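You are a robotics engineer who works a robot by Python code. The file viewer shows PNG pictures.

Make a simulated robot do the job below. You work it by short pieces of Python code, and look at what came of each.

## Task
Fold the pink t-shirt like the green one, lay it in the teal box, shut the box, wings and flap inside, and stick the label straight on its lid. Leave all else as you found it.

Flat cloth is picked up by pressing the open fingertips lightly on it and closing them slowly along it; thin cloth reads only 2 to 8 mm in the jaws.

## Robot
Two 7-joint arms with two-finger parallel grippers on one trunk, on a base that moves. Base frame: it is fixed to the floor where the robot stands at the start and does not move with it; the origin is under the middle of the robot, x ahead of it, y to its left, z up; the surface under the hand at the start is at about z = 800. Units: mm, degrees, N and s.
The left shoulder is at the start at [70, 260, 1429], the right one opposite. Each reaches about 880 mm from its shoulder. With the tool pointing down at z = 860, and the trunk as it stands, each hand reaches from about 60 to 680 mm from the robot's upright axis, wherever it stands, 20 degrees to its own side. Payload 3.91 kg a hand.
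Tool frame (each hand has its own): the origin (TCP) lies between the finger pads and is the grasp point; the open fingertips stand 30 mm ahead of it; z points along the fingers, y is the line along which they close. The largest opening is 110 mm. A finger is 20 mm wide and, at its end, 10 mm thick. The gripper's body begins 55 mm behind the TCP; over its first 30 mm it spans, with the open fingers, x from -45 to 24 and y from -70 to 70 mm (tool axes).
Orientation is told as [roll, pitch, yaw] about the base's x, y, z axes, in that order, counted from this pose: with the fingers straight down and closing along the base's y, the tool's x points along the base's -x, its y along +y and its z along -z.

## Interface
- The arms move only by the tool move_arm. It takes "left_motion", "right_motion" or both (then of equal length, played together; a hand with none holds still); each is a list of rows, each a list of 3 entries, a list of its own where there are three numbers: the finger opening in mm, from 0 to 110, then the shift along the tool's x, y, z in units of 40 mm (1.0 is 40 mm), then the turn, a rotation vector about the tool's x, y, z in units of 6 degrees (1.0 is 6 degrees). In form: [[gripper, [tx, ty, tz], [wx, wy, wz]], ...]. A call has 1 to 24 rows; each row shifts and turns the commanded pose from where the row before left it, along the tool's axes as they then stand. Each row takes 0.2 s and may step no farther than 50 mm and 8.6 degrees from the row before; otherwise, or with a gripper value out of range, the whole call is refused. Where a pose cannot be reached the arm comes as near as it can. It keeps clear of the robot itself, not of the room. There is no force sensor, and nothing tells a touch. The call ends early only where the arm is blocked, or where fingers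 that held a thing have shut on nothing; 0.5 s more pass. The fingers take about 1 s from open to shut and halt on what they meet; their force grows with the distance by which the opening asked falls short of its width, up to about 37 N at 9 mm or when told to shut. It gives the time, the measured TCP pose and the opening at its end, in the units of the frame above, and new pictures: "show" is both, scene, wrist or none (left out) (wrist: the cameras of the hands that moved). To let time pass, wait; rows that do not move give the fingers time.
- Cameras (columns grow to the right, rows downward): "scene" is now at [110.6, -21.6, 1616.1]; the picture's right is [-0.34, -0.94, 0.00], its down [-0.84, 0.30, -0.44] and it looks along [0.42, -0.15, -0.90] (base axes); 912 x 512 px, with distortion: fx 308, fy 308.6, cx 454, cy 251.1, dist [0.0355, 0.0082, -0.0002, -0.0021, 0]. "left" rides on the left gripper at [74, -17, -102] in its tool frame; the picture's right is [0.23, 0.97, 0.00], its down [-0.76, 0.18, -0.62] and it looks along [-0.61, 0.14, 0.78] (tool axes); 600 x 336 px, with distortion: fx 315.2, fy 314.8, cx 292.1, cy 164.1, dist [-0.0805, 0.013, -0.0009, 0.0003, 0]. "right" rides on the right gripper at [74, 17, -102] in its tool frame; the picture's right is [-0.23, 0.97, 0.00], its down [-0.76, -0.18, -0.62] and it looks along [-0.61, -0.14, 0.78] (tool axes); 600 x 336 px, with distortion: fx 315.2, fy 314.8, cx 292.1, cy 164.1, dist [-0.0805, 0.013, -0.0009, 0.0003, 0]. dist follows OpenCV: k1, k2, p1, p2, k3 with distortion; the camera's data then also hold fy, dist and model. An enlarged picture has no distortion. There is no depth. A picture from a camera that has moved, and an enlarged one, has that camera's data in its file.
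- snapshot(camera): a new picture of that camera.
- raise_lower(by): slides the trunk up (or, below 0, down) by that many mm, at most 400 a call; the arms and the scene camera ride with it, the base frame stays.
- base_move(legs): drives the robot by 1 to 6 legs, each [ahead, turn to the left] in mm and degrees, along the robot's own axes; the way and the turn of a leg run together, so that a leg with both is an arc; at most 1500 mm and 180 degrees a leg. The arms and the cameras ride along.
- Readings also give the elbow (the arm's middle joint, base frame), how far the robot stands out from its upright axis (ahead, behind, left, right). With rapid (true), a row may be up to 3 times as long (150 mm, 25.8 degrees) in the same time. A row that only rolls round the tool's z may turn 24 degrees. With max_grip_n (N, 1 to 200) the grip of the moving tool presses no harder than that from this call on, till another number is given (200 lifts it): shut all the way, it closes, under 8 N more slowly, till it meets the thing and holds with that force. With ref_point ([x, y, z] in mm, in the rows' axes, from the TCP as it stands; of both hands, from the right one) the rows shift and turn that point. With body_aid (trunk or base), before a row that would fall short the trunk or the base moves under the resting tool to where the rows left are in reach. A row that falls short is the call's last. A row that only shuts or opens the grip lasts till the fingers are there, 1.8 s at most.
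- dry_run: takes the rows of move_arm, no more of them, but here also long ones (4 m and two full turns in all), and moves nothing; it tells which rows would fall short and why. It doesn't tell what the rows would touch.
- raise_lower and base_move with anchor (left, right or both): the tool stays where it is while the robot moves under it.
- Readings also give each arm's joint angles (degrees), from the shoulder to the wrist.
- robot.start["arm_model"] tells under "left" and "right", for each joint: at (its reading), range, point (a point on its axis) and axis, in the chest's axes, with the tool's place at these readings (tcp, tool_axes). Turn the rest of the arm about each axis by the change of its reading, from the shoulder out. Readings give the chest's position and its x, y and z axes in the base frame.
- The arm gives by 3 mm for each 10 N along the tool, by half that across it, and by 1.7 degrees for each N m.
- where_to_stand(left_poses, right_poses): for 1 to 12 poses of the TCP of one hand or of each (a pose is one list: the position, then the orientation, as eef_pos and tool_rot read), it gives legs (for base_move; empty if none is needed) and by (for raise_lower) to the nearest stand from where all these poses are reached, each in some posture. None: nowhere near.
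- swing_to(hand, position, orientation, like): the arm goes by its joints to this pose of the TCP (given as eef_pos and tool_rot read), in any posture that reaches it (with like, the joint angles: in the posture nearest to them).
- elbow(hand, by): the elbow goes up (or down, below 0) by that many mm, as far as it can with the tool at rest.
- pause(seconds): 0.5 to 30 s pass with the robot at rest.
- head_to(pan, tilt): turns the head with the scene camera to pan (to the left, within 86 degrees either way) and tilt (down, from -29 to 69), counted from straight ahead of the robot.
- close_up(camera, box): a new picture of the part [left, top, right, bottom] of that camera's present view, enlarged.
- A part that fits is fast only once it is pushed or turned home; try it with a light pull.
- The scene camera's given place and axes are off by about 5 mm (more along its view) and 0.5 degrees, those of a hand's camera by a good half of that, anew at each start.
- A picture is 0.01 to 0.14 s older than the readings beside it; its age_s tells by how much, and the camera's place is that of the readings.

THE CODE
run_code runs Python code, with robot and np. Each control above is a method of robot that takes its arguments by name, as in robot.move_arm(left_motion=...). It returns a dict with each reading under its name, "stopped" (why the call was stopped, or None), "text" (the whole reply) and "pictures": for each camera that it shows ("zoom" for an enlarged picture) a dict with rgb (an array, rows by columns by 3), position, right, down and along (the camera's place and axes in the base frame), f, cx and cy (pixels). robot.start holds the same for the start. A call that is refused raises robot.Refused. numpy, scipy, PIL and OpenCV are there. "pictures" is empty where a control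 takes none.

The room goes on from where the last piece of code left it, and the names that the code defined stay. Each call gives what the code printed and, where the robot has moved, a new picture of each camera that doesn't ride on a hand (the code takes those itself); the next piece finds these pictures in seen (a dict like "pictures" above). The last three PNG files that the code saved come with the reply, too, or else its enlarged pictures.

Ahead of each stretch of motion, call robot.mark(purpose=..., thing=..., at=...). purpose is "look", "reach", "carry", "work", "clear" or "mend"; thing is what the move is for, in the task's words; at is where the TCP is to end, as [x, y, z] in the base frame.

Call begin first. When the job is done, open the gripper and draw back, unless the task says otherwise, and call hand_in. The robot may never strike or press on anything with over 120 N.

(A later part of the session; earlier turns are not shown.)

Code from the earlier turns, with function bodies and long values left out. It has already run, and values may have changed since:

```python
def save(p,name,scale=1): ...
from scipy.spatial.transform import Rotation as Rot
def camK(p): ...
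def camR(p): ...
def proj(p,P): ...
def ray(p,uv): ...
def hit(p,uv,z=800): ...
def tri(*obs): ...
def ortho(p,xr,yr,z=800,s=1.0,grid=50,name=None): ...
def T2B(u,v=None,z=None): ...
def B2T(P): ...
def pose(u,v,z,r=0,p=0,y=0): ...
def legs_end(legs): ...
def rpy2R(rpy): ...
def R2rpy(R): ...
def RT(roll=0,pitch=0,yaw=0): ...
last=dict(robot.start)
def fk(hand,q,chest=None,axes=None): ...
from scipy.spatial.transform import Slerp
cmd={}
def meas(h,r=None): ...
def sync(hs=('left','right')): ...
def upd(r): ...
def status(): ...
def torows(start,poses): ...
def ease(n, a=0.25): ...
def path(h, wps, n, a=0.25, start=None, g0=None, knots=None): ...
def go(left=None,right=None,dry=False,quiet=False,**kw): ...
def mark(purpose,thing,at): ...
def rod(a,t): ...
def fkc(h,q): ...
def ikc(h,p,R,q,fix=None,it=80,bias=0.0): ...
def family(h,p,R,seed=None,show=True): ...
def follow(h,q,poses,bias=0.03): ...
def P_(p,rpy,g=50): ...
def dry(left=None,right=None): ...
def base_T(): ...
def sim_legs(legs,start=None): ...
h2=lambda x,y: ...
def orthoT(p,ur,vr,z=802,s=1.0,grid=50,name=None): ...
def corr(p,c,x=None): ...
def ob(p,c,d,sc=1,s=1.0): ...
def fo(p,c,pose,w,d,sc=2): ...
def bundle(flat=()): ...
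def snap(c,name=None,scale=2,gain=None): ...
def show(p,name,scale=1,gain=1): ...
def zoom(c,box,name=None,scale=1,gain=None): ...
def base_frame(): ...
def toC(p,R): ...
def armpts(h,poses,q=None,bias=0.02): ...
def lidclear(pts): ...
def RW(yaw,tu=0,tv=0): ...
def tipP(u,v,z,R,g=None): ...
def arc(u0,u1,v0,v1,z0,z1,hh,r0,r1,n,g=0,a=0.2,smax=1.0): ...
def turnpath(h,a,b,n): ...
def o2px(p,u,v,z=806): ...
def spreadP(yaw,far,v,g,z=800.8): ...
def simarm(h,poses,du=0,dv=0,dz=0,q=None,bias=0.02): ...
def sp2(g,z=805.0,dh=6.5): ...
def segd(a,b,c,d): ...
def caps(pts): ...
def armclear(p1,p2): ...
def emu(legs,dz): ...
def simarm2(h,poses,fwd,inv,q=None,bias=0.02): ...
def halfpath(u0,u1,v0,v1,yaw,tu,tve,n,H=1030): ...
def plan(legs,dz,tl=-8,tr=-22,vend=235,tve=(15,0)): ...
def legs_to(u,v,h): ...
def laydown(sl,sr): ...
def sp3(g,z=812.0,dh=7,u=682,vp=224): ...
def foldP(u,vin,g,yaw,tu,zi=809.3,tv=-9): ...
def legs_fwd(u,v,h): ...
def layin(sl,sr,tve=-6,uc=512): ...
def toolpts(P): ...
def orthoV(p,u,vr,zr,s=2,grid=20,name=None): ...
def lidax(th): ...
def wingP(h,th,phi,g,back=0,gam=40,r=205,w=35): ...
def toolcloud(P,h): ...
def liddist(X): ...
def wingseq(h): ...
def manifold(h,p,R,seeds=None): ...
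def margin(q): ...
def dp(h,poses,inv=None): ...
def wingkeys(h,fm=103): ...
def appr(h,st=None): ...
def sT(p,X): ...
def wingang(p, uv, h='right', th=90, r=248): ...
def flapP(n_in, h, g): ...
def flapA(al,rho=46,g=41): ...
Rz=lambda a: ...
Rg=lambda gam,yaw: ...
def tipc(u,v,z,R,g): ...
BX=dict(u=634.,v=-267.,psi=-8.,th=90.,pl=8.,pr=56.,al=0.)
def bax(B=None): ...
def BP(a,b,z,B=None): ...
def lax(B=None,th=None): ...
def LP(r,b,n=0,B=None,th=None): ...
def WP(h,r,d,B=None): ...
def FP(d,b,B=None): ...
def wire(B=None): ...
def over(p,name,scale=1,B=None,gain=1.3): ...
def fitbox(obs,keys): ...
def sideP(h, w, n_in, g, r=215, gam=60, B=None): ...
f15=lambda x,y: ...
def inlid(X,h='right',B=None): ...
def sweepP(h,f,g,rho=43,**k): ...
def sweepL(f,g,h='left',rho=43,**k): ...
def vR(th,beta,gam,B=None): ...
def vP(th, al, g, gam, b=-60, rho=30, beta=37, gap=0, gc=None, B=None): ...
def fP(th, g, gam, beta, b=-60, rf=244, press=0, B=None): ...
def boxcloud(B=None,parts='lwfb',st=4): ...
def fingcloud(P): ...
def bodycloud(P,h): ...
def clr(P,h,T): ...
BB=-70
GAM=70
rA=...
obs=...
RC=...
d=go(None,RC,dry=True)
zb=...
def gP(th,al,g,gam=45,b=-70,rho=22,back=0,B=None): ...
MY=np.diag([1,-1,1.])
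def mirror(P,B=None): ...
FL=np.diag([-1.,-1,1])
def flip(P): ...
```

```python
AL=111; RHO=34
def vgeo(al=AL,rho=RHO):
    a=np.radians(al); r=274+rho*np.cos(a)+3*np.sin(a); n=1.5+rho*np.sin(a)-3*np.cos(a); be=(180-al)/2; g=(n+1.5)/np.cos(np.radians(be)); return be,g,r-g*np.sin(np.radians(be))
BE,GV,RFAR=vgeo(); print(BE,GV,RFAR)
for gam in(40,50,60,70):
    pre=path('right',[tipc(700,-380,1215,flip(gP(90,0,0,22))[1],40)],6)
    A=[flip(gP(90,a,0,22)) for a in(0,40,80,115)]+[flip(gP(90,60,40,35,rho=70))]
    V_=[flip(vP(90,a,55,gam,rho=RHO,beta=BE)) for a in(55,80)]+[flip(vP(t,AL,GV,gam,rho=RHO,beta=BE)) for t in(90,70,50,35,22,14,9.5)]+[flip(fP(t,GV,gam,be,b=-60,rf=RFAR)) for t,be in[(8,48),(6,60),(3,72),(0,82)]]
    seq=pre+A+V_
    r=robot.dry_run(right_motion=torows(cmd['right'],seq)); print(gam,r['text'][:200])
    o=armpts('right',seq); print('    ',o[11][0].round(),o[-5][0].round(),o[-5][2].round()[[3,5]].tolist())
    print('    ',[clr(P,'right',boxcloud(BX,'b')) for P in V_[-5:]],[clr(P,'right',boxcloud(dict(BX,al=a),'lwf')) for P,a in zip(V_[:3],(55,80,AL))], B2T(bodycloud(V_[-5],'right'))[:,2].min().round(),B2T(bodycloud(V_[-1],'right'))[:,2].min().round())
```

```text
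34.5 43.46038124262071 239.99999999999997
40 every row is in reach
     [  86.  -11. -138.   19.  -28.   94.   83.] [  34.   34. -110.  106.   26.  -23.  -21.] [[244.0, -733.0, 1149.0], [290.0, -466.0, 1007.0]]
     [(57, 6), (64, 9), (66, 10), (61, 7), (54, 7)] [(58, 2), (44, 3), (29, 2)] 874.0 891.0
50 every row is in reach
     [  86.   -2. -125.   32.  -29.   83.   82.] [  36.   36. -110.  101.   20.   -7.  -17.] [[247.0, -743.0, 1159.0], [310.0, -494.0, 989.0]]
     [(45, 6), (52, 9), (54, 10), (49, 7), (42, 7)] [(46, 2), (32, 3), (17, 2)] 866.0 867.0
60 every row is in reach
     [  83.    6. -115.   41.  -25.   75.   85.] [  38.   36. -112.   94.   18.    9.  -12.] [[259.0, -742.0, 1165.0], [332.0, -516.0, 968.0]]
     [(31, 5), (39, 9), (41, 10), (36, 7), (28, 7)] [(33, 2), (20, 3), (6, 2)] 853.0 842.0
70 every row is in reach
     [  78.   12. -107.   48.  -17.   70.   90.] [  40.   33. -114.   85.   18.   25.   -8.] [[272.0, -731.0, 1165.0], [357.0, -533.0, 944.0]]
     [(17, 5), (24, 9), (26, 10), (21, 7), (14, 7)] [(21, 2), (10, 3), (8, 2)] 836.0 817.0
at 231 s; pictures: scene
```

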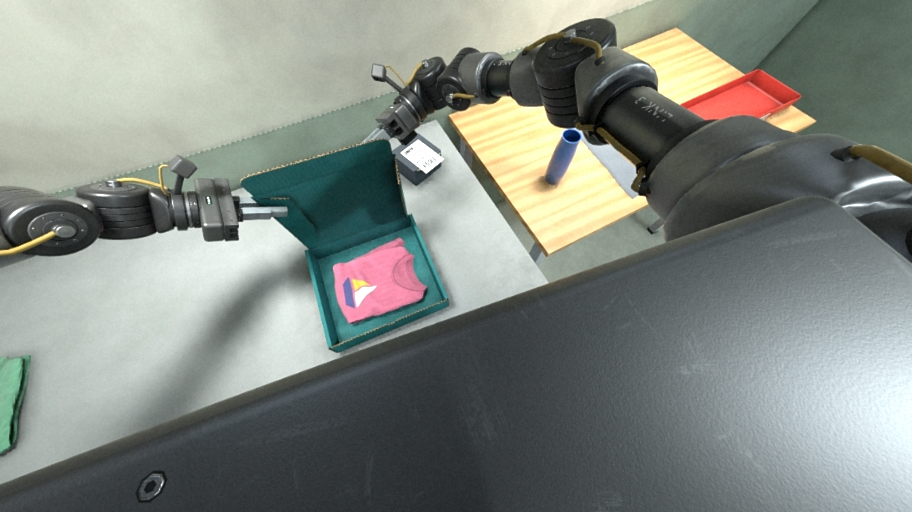

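```python
GG=22
p0,R0=cmd['right']; Rt=flip(gP(90,0,0,GG))[1]; sl=Slerp([0,1],Rot.from_matrix([R0,Rt])); t0=B2T(p0+30*R0[:,2]); print(t0,np.degrees(Rot.from_matrix(R0.T@Rt).magnitude()))
W1=tipc(t0[0]+42,t0[1]-4,t0[2]+22,sl(.08).as_matrix(),38); W2=tipc(712,-335,1205,sl(.4).as_matrix(),38); W3=tipc(680,-333,1222,sl(.8).as_matrix(),38); W4=flip(gP(90,0,38,GG,rho=74))
RM=path('right',[W1,W2,W3,W4],23,a=.12,knots=[.17,.46,.8,1])
T0=boxcloud(dict(BX,al=0),'lwf'); print([clr(P,'right',T0) for P in RM])
d=go(None,RM,dry=True)
if 'every row' in d['text']:
    mark('mend','flap of the teal box',RM[-1][0]); go(None,RM)
    zb=zoom('scene',[200,100,480,380]); r_=snap('right'); over(zb,'o1.png',1.5); over(r_,'o2.png',2,gain=1.3)
```

```text
[ 653.8 -326.3 1123.3] 153.61188791920915
[(7, 1), (9, 2), (14, 1), (17, 1), (19, 6), (19, 11), (22, 20), (25, 28), (29, 35), (35, 33), (40, 29), (43, 25), (49, 20), (54, 19), (62, 18), (68, 19), (76, 18), (83, 18), (88, 20), (90, 20), (90, 21), (88, 23), (87, 23)]
DRY {'right': (np.float64(14.4), np.float64(8.6))} every row is in reach
left T [ 651.6 -131.1 1090.1] rpy [-0.2 60.1 89.7] w 7.0 err [-0.1  1.   0.1] q [  78.1   48.2 -112.6   88.5   -9.6   30.8 -120.8] elb [ 473.3  217.8 1361. ]
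right T [ 663.5 -340.7 1235.2] rpy [ -0.2 -21.8  91.9] w 38.5 err [ 0.2 -0.  -0.6] q [ 98.6   6.  -95.7  65.4 -71.3  23.2  54. ] elb [ 469.2 -581.7 1482. ]
base [  70.7 -248.4] -8.1 chest z 1428.6 t 236.4 stopped None
at 236 s; pictures: scene, o1.png, o2.png
```

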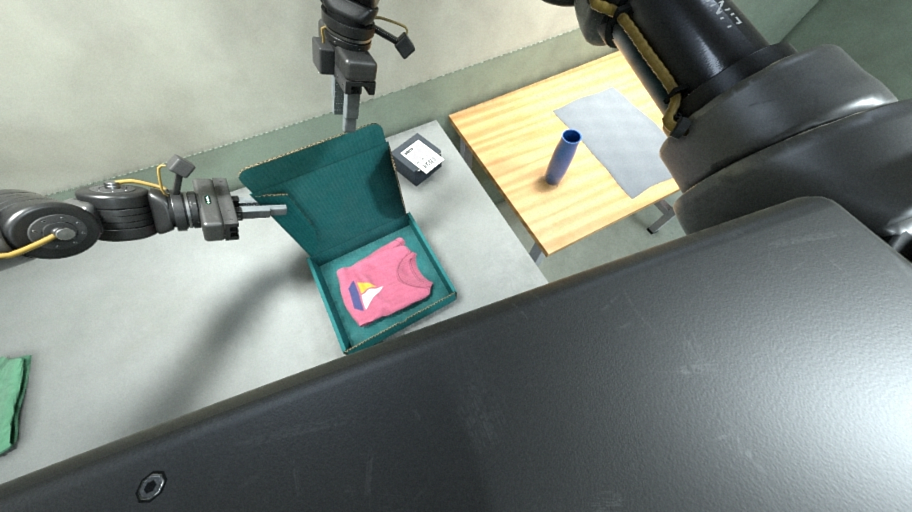

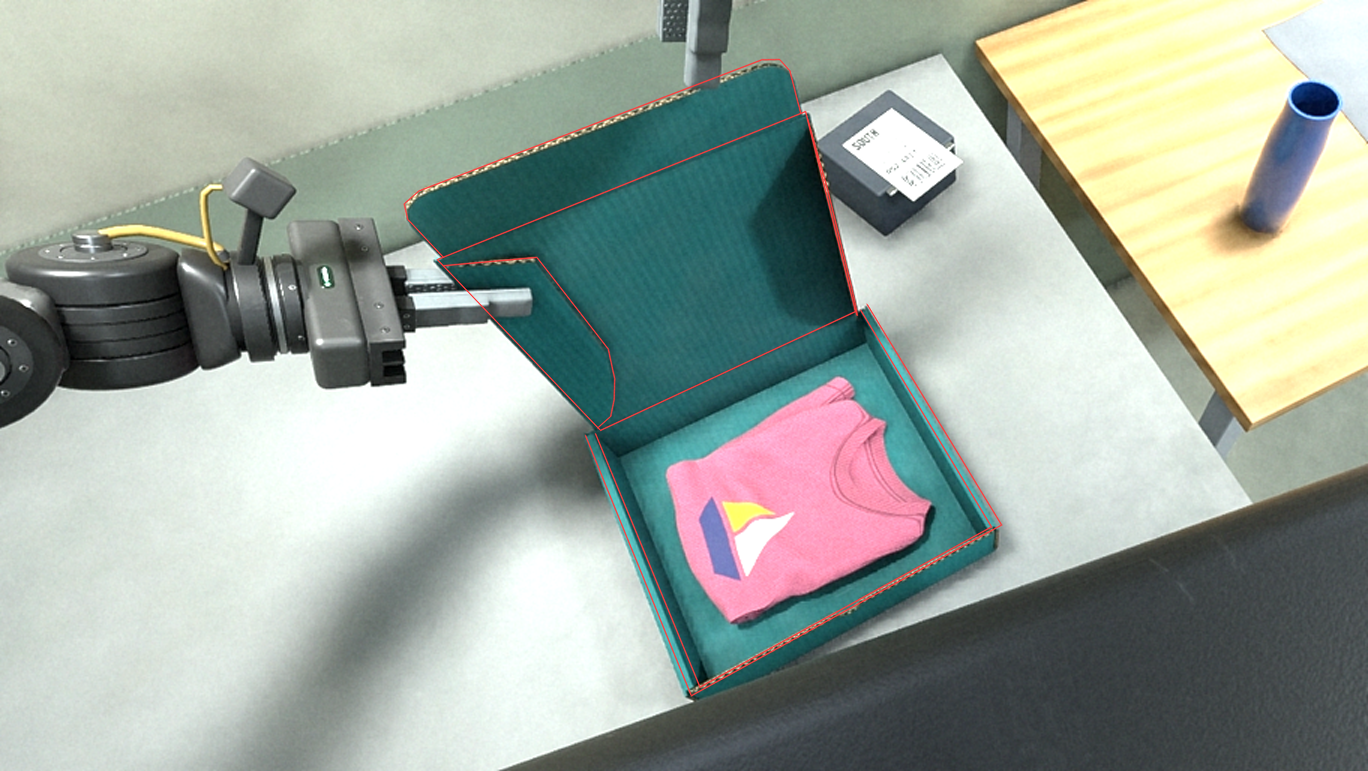

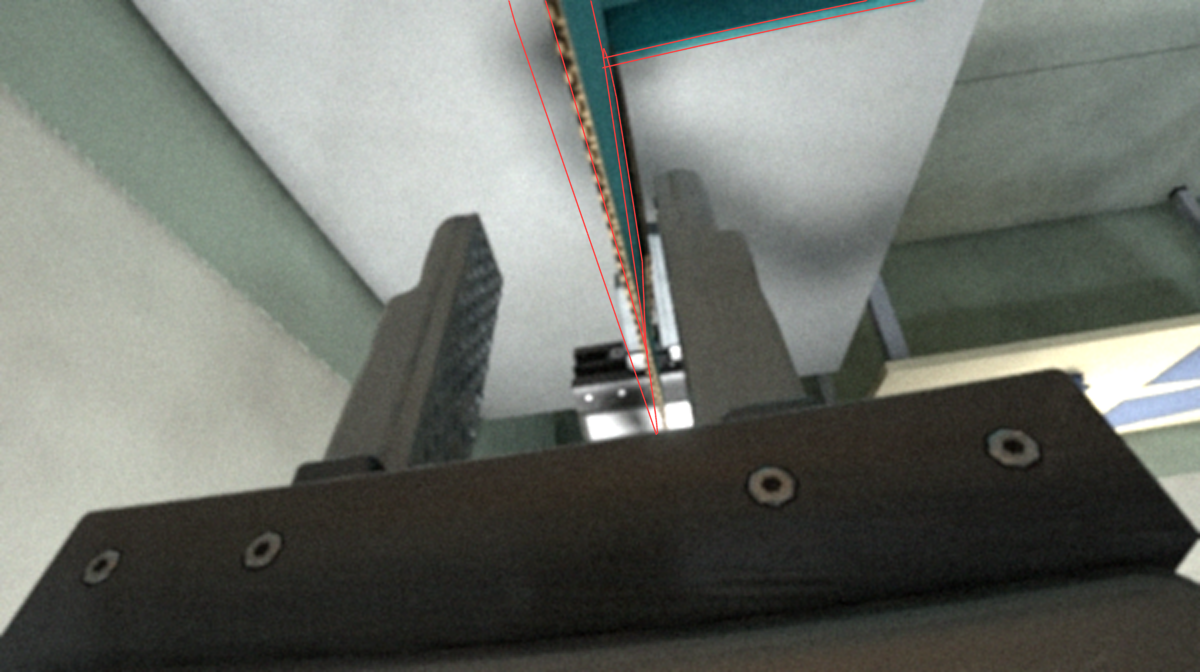

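```python
obs=[(zb,f15(689,695),lambda B:BP(-276,151.5,859,B)),(zb,f15(997,528),lambda B:BP(-276,-151.5,859,B)),(zb,f15(587,434),lambda B:BP(1,151.5,859,B)),(zb,f15(866,309),lambda B:BP(1,-151.5,859,B)),
 (zb,f15(435,260),lambda B:LP(274,138,0,B)),(zb,f15(806,115),lambda B:LP(274,-138,0,B)),(r_,h2(609,62),lambda B:BP(-1,147,859,B)) if False else (zb,f15(766,64),lambda B:FP(57,-116,B))]
fitbox(obs,['u','v','psi','th','al'])
X=hit(r_,h2(575,90),1191); print('flap edge',inlid(X)); X=hit(r_,h2(623,260),1191); print(inlid(X))
G1=path('right',[flip(gP(90,0,24,GG,rho=20))],7,a=.3); G1+=[(G1[-1][0],G1[-1][1],0)]
G2=[flip(gP(90,a,0,GG,rho=20)) for a in 112*np.clip(ease(19,.2),0,1)]
d=go(None,G1+G2,dry=True)
```

```text
{'u': 660.2, 'v': -259.0, 'psi': 1.4, 'th': 89.7, 'pl': 172, 'pr': 102.5, 'al': 2.5} [2.1 1.8 2.5 3.2 0.2 1.6 1.4]
flap edge [331.  -39.1   4.3]
[ 331.  -102.4    5. ]
DRY {'right': (np.float64(9.8), np.float64(6.9))} every row is in reach
at 236 s; pictures: scene
```

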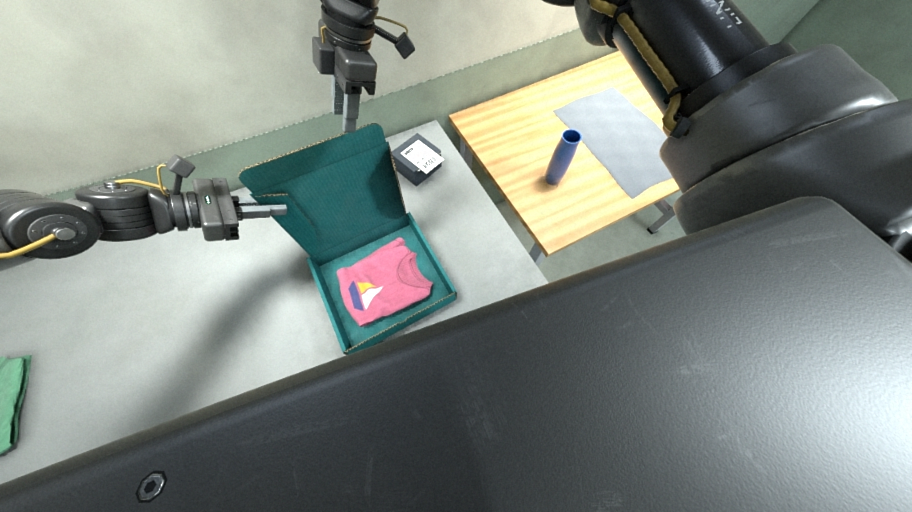

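```python
TH0=BX['th']
G1=path('right',[flip(gP(TH0,1,24,GG,rho=20))],7,a=.3); G1+=[(G1[-1][0],G1[-1][1],0)]
G2=[flip(gP(TH0,a,0,GG,rho=20)) for a in 1+111*np.clip(ease(19,.2),0,1)]
mark('reach','flap of the teal box',G1[-1][0]); go(None,G1,max_grip_n=30)
if 1.5<last['right_gripper_width']<5:
    mark('work','flap of the teal box',G2[-1][0]); go(None,G2)
BX['al']=112
zb=zoom('scene',[200,100,480,380]); r_=snap('right'); l=snap('left'); over(zb,'o1.png',1.5); over(r_,'o2.png',2,gain=1.3); over(l,'o3.png',2,gain=1.6)
```

```text
left T [ 651.5 -131.3 1090.1] rpy [-0.4 60.1 89.7] w 7.0 err [-0.2  0.8  0.1] q [  78.1   48.2 -112.5   88.6   -9.6   30.6 -120.8] elb [ 473.3  217.8 1361. ]
right T [ 659.3 -340.6 1181.4] rpy [ -1.4 -22.1  92.2] w 2.2 err [-0.1 -0.3 -0.4] q [ 92.9   7.5 -95.9  68.2 -67.3  17.3  54.1] elb [ 470.4 -592.7 1445. ]
base [  70.7 -248.4] -8.1 chest z 1428.6 t 239.3 stopped None
left T [ 651.2 -131.  1089.9] rpy [-1.  59.7 88.8] w 7.0 err [-0.4  1.1 -0.1] q [  78.5   48.2 -112.8   88.8   -9.9   30.5 -121.1] elb [ 474.3  218.  1361. ]
right T [ 613.3 -342.7 1117.1] rpy [-110.4    8.1  112. ] w 2.2 err [-0.9 -1.4 -0.1] q [  42.4   17.3 -105.6   84.2   69.9   -4.3  -55.9] elb [ 327.5 -637.8 1149. ]
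base [  70.7 -248.4] -8.1 chest z 1427.7 t 243.6 stopped None
at 244 s; pictures: scene, o1.png, o2.png, o3.png
```

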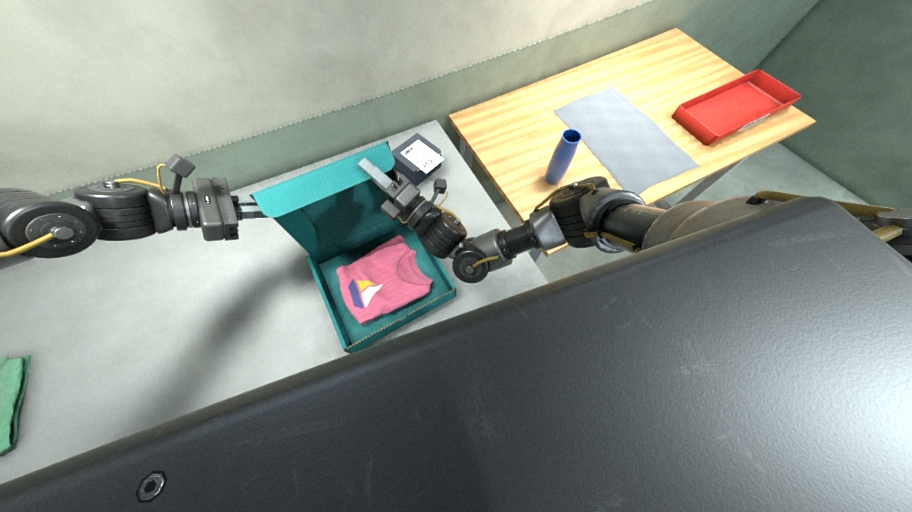

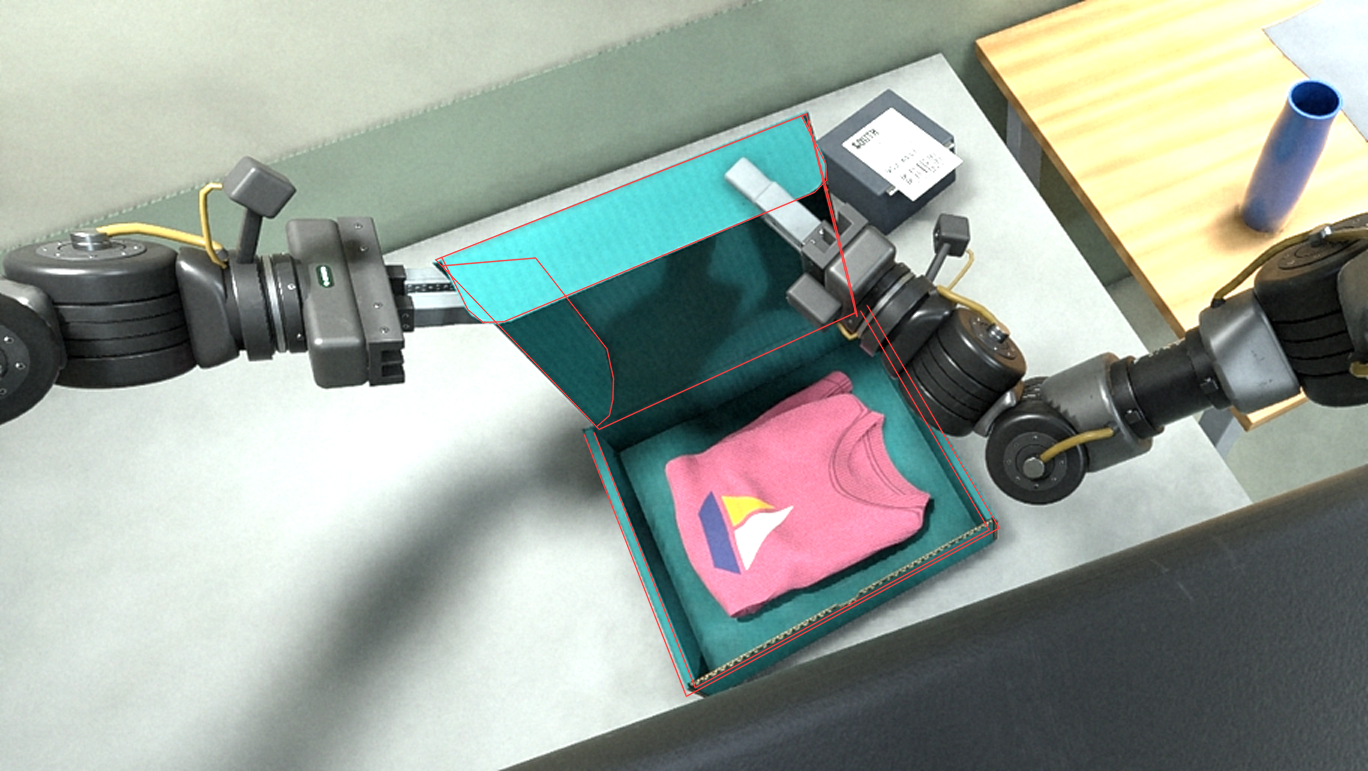

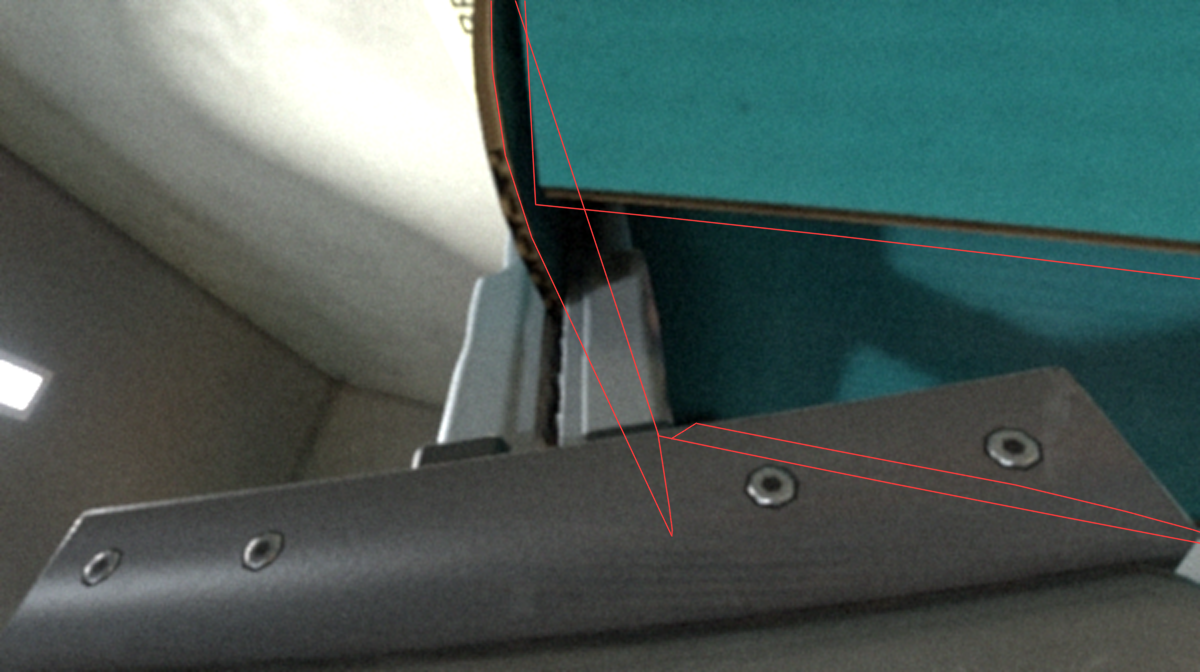

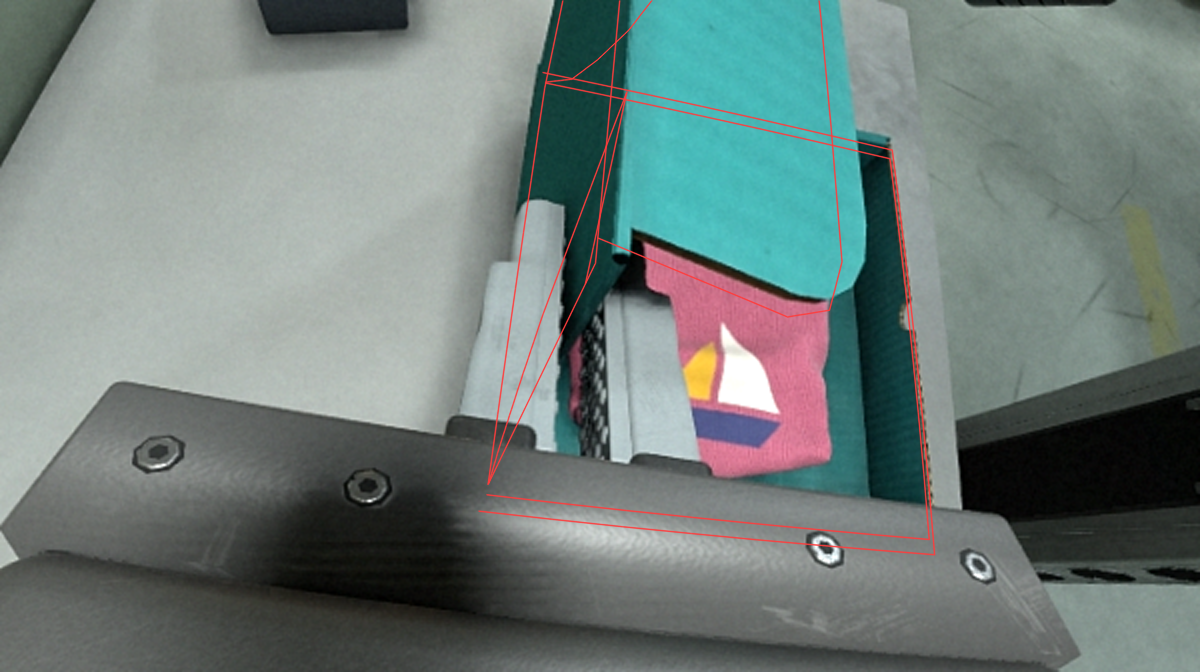

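```python
def vL(th,al=AL,g=GV,gam=50,b=0,gap=0,gc=None,beta=None,fl=True):
    P=mirror(vP(th,al,g,gam,b=-b,rho=RHO,beta=BE if beta is None else beta,gap=gap,gc=gc)); return flip(P) if fl else P
def fL(th,g,gam,be,b=0,press=0,fl=True):
    P=mirror(fP(th,g,gam,be,b=-b,rf=RFAR,press=press)); return flip(P) if fl else P
LA=[sweepL(f,g) for f,g in[(170,10),(163,17),(152,26),(140,35),(127,45),(113,54),(99,60),(88,58),(78,56)]]
far=tipc(720,-500,1100,Rg(45,0)@FL,40)
for fl,gam,b in[(1,40,0),(1,50,0),(1,50,30),(1,60,20),(0,80,85),(0,70,30),(0,65,0)]:
    tgt=vL(90,g=60,gam=gam,b=b,gap=10,fl=fl)
    pre=path('left',[LA[-1],tipc(660,-70,1190,Slerp([0,1],Rot.from_matrix([LA[-1][1],tgt[1]]))(.5).as_matrix(),56),tgt],9)
    seq=pre+[vL(t,gam=gam,b=b,fl=fl) for t in(90,75,60,45,30,20,14,9.5)]+[fL(t,GV,gam,be,b,fl=fl) for t,be in[(8,48),(6,60),(3,72),(0,82)]]
    r=robot.dry_run(left_motion=torows(cmd['left'],seq),right_motion=torows(cmd['right'],[far]*len(seq))); print(fl,gam,b,r['text'][:200])
    o=armpts('left',seq); print('    ',o[9][0].round(),o[-5][0].round(),[clr(P,'left',boxcloud(BX,'b')) for P in seq[-5:]],round(np.degrees(Rot.from_matrix(LA[-1][1].T@tgt[1]).magnitude())))
for nm,P in [('yaw180 tv-25',tipc(674,-290,838,RW(180,8,-25),0)),('yaw180 tv-10',tipc(674,-290,838,RW(180,8,-10),0)),('b-60',tipc(674,-320,838,RW(180,8,-30),0))]:
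    seq=path('right',[flip(gP(90,111,30,GG,rho=75)),tipc(600,-500,1100,RW(140,-25,-30),20),tipc(700,-440,960,P[1],P[2]),P],20)
    r=robot.dry_run(right_motion=torows(cmd['right'],seq)); print(nm,r['text'][:300],'\n')
```

```text
1 40 0 left hand would fall short: row 6, 7, 8, 9, 10, 11, 12, 13, 14, 15, 16, 17, 18, 19, 20, 21 (row 6: joint 3, 7 at its end (1 is at the shoulder); short by 27.0 mm and 18.0 degrees; another posture of t
     [  75.    6. -147.   17.   84.   79. -172.] [  51.  -15. -147.    2.   84.  115. -172.] [(39, 6), (46, 9), (48, 10), (43, 7), (35, 7)] 153
1 50 0 left hand would fall short: row 6, 7, 8, 9, 10, 11, 12, 13, 14, 15, 16, 17, 18, 19, 20, 21 (row 6: joint 3, 7 at its end (1 is at the shoulder); short by 32.0 mm and 22.0 degrees; another posture of t
     [  74.    8. -147.   18.   84.   71. -172.] [  53.  -23. -147.    2.   84.  115. -172.] [(14, 6), (22, 9), (24, 10), (18, 7), (11, 7)] 152
1 50 30 left hand would fall short: row 6, 7, 8, 9, 10, 11, 12, 13, 14, 15, 16, 17, 18, 19, 20, 21 (row 6: joint 3, 7 at its end (1 is at the shoulder); short by 28.0 mm and 22.0 degrees; another posture of t
     [  75.   11. -147.   22.   84.   73. -172.] [  52.  -23. -147.    2.   84.  115. -172.] [(26, 6), (31, 9), (32, 10), (28, 7), (24, 7)] 152
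1 60 20 left hand would fall short: row 5, 6, 7, 8, 9, 10, 11, 12, 13, 14, 15, 16, 17, 18, 19, 20, 21 (row 5: joint 3, 7 at its end (1 is at the shoulder); short by 2.0 mm and 3.0 degrees; another posture of 
     [  73.   12. -147.   21.   84.   65. -172.] [  52.  -23. -147.    2.   84.  115. -172.] [(5, 5), (12, 9), (12, 10), (8, 7), (4, 7)] 150
0 80 85 every row is in reach
     [ 61.  48. -90.  81.  -8.  49. -90.] [  39.   34. -141.   79.   63.   23. -172.] [(20, 5), (22, 9), (22, 10), (21, 7), (20, 7)] 40
0 70 30 left hand would fall short: row 16, 17 (row 16: joint 3, 7 at its end (1 is at the shoulder); short by 25.0 mm and 6.0 degrees; another posture of the arm reaches the last pose; with body_aid the robo
     [ 69.  40. -94.  79. -18.  45. -91.] [  43.   27. -147.   85.   65.    4. -172.] [(13, 5), (9, 9), (6, 10), (5, 7), (6, 7)] 36
0 65 0 left hand would fall short: row 16, 17, 18 (row 16: joint 3, 7 at its end (1 is at the shoulder); short by 28.0 mm and 7.0 degrees; another posture of the arm reaches the last pose; with body_aid the 
     [ 72.  35. -96.  77. -23.  43. -91.] [  45.   23. -147.   88.   63.   -5. -172.] [(15, 6), (15, 9), (14, 10), (11, 7), (8, 7)] 35
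yaw180 tv-25 right hand would fall short: row 15, 16, 17, 18, 19, 20 (row 15: joint 3 at its end (1 is at the shoulder); short by 17.0 mm and 1.0 degrees; the last pose is in reach with the trunk moved by -100.0 mm; with body_aid the robot looks for a place from which the rows are in reach) 

yaw180 tv-10 right hand would fall short: row 15, 16, 17, 18, 19, 20 (row 15: joint 3 at its end (1 is at the shoulder); short by 30.0 mm and 4.0 degrees; the last pose is in reach with the trunk moved by -150.0 mm; with body_aid the robot looks for a place from which the rows are in reach) 

b-60 right hand would fall short: row 15, 16, 17, 18, 19, 20 (row 15: joint 3 at its end (1 is at the shoulder); short by 4.0 mm and 1.0 degrees; the last pose is in reach with the trunk moved by -200.0 mm; with body_aid the robot looks for a place from which the rows are in reach)
at 244 s; pictures: scene
```

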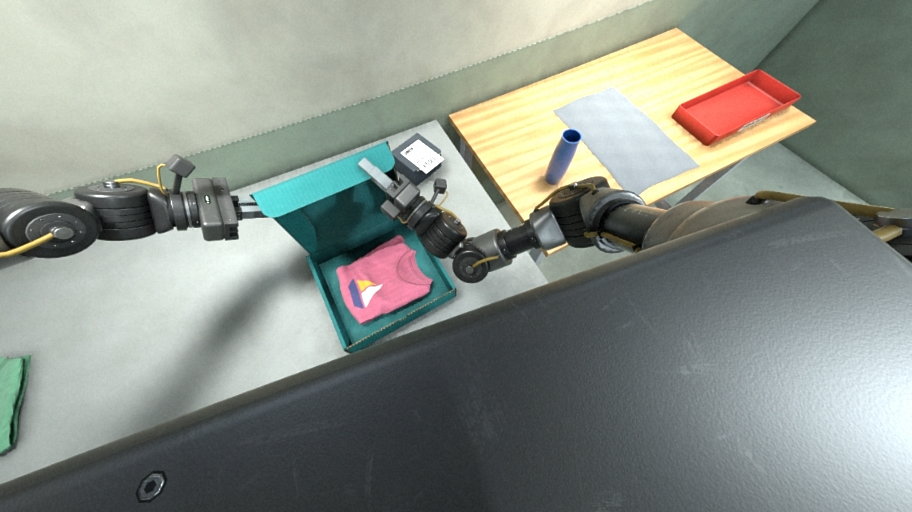

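```python
mark('clear','left wing of the teal box',LA[-1][0]); go(LA,None)
BX['pl']=103
zb=zoom('scene',[200,100,480,380]); l=snap('left'); over(zb,'o1.png',1.5); over(l,'o3.png',2,gain=1.6)
```

```text
left T [ 641.7  -79.  1090.1] rpy [-0.7 60.2 90.5] w 55.9 err [0.1 0.6 0.2] q [  78.2   54.7 -113.3   90.2  -10.    33.7 -123.6] elb [ 447.1  251.3 1366. ]
right T [ 613.9 -342.6 1116.5] rpy [-110.5    8.1  111.8] w 2.2 err [-0.3 -1.2 -0.7] q [  42.3   17.2 -105.6   83.9   70.1   -4.2  -55.8] elb [ 327.3 -636.9 1148. ]
base [  70.7 -248.4] -8.1 chest z 1427.7 t 246.0 stopped None
at 246 s; pictures: scene, o1.png, o3.png
```

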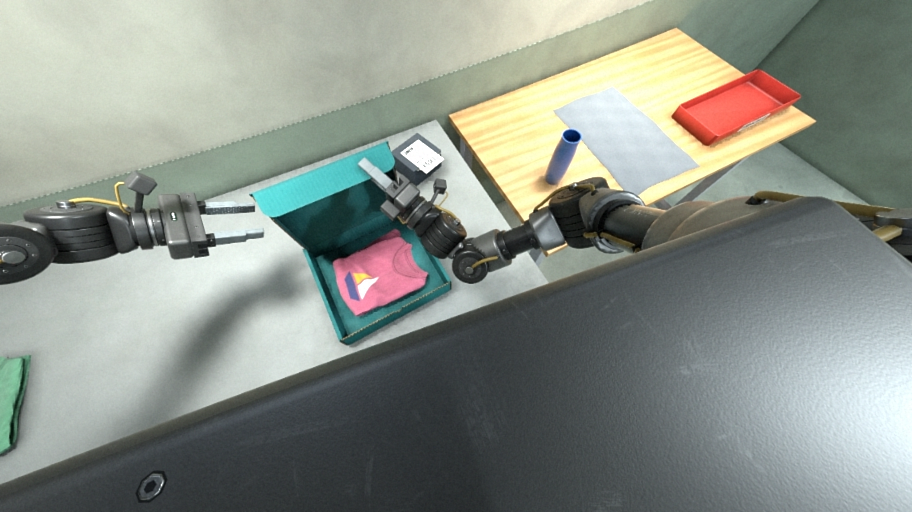

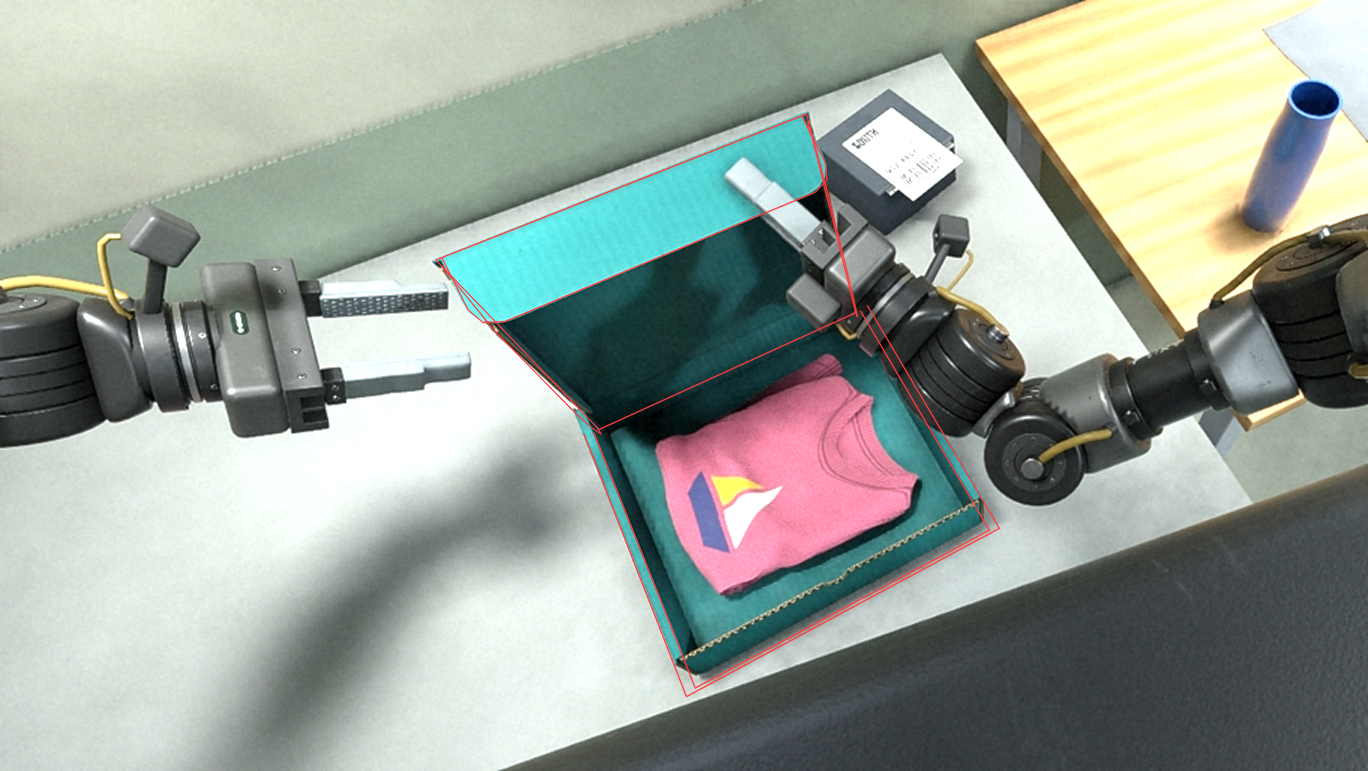

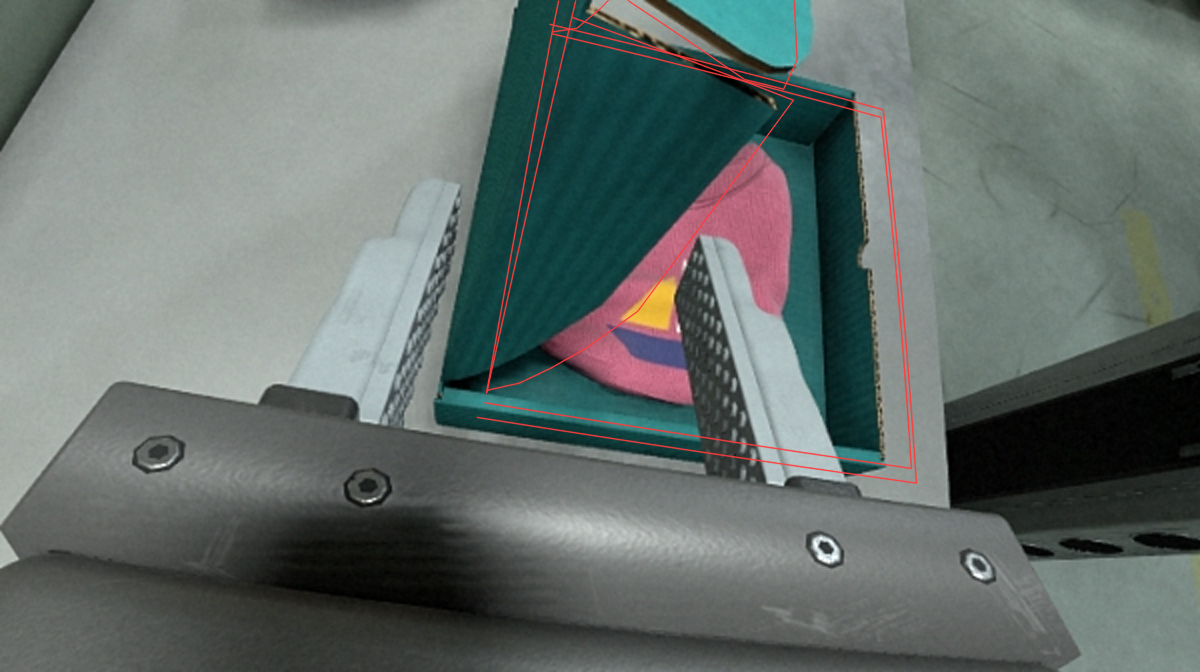

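```python
zb2=zoom('scene',[235,170,345,280],'z1.png',scale=1)
obs=[(zb,f15(677,662),lambda B:BP(-276,151.5,859,B)),(zb,f15(983,498),lambda B:BP(-276,-151.5,859,B)),(zb,f15(575,408),lambda B:BP(1,151.5,859,B)),
 (zb,f15(434,261),lambda B:LP(274,138,0,B)),(zb,f15(807,114),lambda B:LP(274,-138,0,B)),(zb,f15(497,322),lambda B:FP(57,116,B)),(zb,f15(812,193),lambda B:FP(57,-116,B)),
 (l,h2(774,104),lambda B:WP('left',249,55,B)),(l,h2(592,13),lambda B:WP('left',267,2,B)),(l,h2(884,463),lambda B:BP(-276,151.5,859,B))]
fitbox(obs,['u','v','psi','th','al','pl'])
over(zb,'o1.png',1.5)
im=orthoT(zb,(380,720),(-430,-90),z=815,s=2.5,grid=20,name='o.png')
print([B2T(BP(-140,b,815))[:2].round() for b in(142.5,125,-125,-142.5)])
```

```text
{'u': 691.0, 'v': -258.0, 'psi': 2.1, 'th': 83.2, 'pl': 106.5, 'pr': 102.5, 'al': 99.5} [1.4 1.9 3.9 2.2 0.4 3.9 3.9 1.4 2.6 7.3]
[array([ 546., -121.]), array([ 546., -138.]), array([ 556., -388.]), array([ 556., -406.])]
at 246 s; pictures: z1.png, o1.png, o.png
```

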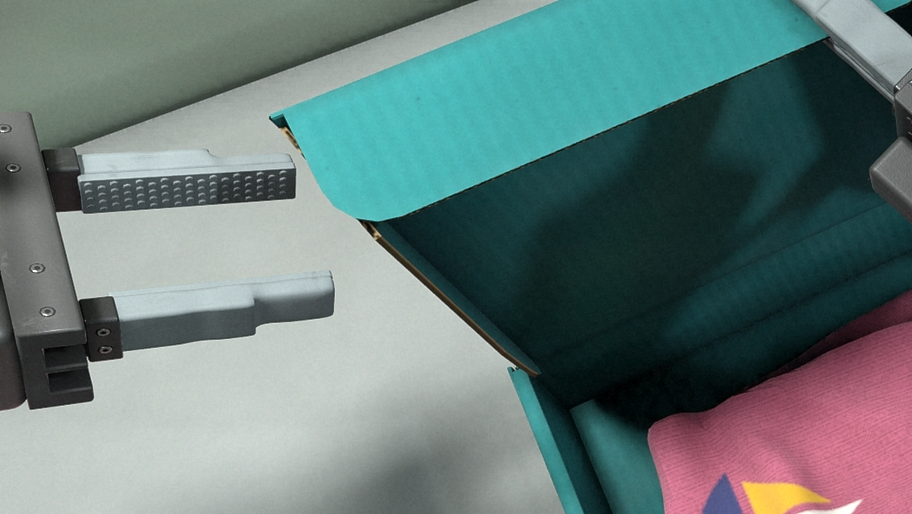

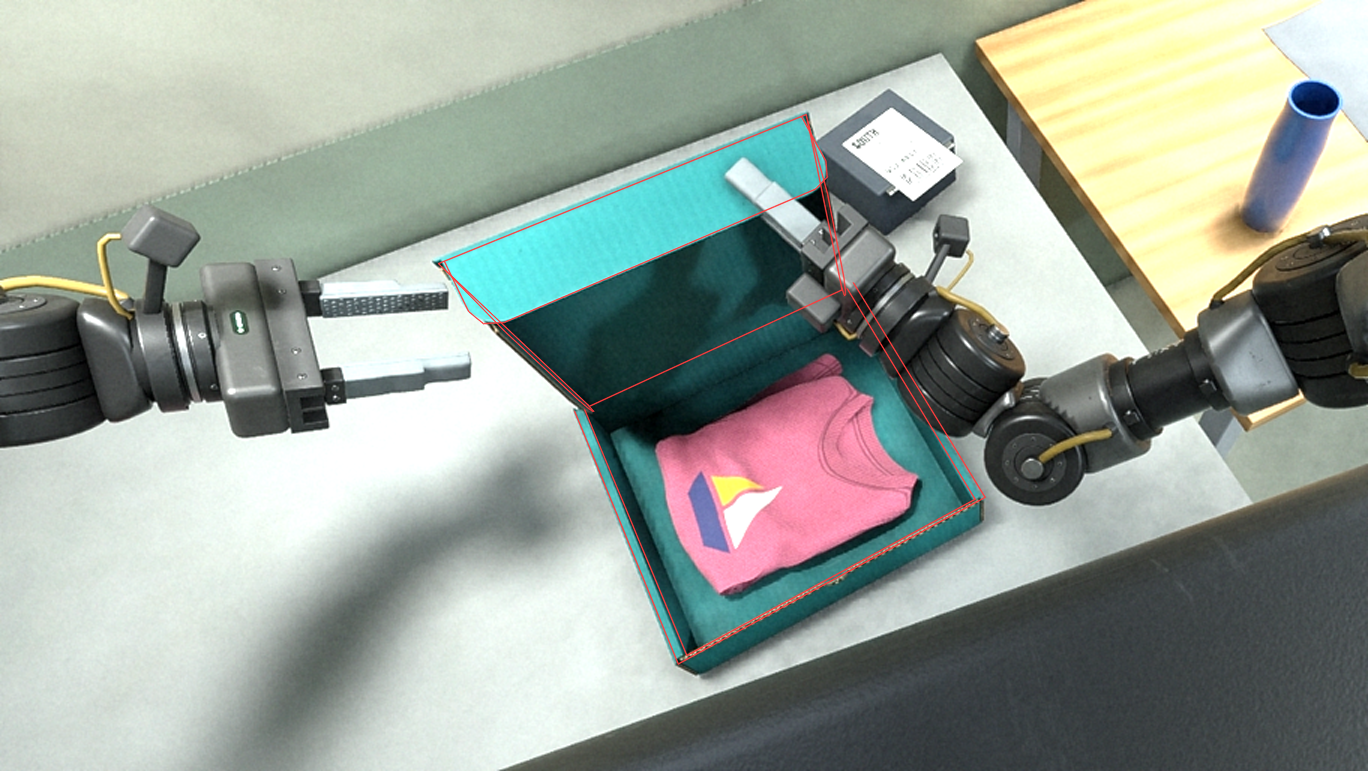

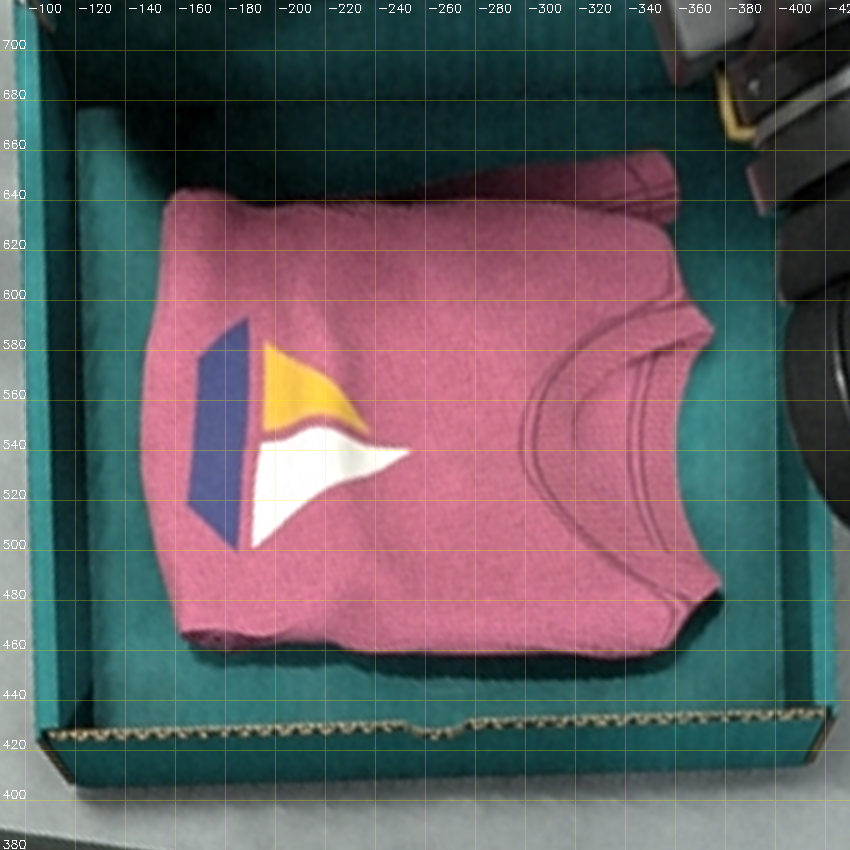

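```python
p,R=meas('right'); er,en=lax(); nrm=R[:,1]*np.sign(R[:,1]@er); print('flap angle from gripper',np.degrees(np.arctan2(nrm@er,-(nrm@en))))
aF=float(np.degrees(np.arctan2(nrm@er,-(nrm@en)))); BX['al']=aF
print('pivot offset from the gripper mid plane',(LP(274,-70,1.5)-p)@nrm,(LP(274,85,1.5)-p)@nrm)
AL=112; RHO=33; BE,GV,RFAR=vgeo(AL,RHO); print(BE,GV,RFAR, vgeo(aF,RHO))
GL=78; BL=88; T1=BX['th']
be0,g0_,_=vgeo(aF,RHO)
def vL(th,al=AL,g=None,b=BL,gap=0,gc=None,beta=None,gam=None):
    be,gv,_=vgeo(al,RHO); return mirror(vP(th,al,gv if g is None else g,GL if gam is None else gam,b=-b,rho=RHO,beta=be if beta is None else beta,gap=gap,gc=gc))
def fL(th,g,be,b=BL,press=0,rf=None,gam=None): return mirror(fP(th,g,GL if gam is None else gam,be,b=-b,rf=RFAR if rf is None else rf,press=press))
LB=path('left',[vL(T1,aF,g0_+20,b=158,gap=8),vL(T1,aF,g0_+18,b=BL,gap=7)],14,a=.2,knots=[.55,1])
LC=[vL(T1,aF,g0_+dg,gap=dg*.39) for dg in(12,6,1,-1)]
T0=boxcloud(BX,'lwf'); print([clr(P,'left',T0) for P in LB+LC])
ths=(75,60,45,30,20,14,10.3)
LE=[vL(t) for t in ths]; LF=[fL(t,GV,be) for t,be in[(9,44),(7,56),(4.5,68),(2,78),(0,82)]]
Tb=boxcloud(BX,'b',2); print([clr(P,'left',Tb) for P in LE[-2:]+LF])
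seq=[LB[6],LB[-1],vL(T1)]+LE+LF
r=robot.dry_run(left_motion=torows(cmd['left'],seq),right_motion=torows(cmd['right'],[tipc(560,-520,1100,cmd['right'][1],40)]*len(seq))); print(r['text'])
o=armpts('left',seq); print(o[-6][0].round(),o[-6][2].round())
```

```text
flap angle from gripper 105.13939659256938
pivot offset from the gripper mid plane -2.8890936053556833 -1.9099174218382806
34.0 41.88095706439955 240.99999999999997 (37.43030170371531, np.float64(44.87908864150022), np.float64(241.00000000000003))
[(81, 18), (84, 21), (89, 20), (93, 20), (97, 22), (100, 25), (102, 27), (102, 26), (96, 21), (85, 13), (70, 11), (52, 11), (39, 11), (33, 11), (33, 8), (33, 6), (32, 2), (32, 1)]
[(31, 25), (24, 9), (26, 11), (26, 12), (25, 10), (24, 7), (23, 7)]
every row is in reach
[  41.   37. -136.   81.   58.   23. -172.] [[ 163.  -76. 1428.]
 [ 174.   -4. 1428.]
 [ 242.   54. 1358.]
 [ 391.  174. 1173.]
 [ 352.   95.  956.]
 [ 389.   32.  928.]
 [ 399.  -21.  920.]
 [ 424. -153.  901.]]
at 246 s; pictures: scene
```

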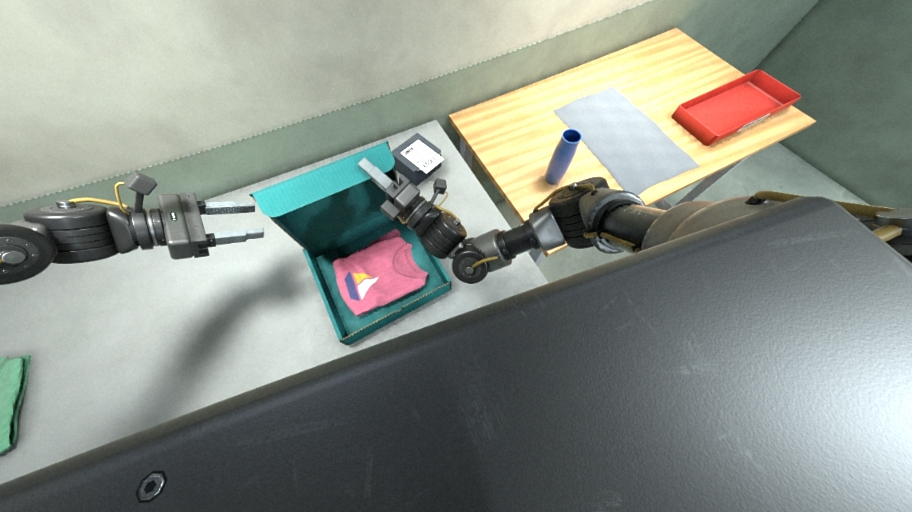

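```python
d=go(LB,None,dry=True)
if 'every row' in d['text']:
    mark('reach','lid of the teal box',LB[-1][0]); go(LB,None)
    zb=zoom('scene',[200,130,360,290]); l=snap('left'); over(zb,'o1.png',1.5); over(l,'o3.png',2,gain=1.4)
```

```text
DRY {'left': (np.float64(17.8), np.float64(5.4))} every row is in reach
left T [ 652.8 -142.7 1127. ] rpy [ 70.5  57.3 159.1] w 62.9 err [-0.7  1.4  0.4] q [ 65.2  48.3 -95.8  81.8  -5.   48.  -91.2] elb [ 456.8  218.6 1310. ]
right T [ 613.8 -342.6 1116.6] rpy [-110.5    8.1  111.9] w 2.2 err [-0.4 -1.3 -0.6] q [  42.4   17.2 -105.6   83.9   70.    -4.2  -55.7] elb [ 327.3 -636.9 1149. ]
base [  70.7 -248.4] -8.1 chest z 1427.7 t 250.0 stopped None
at 250 s; pictures: scene, o1.png, o3.png
```

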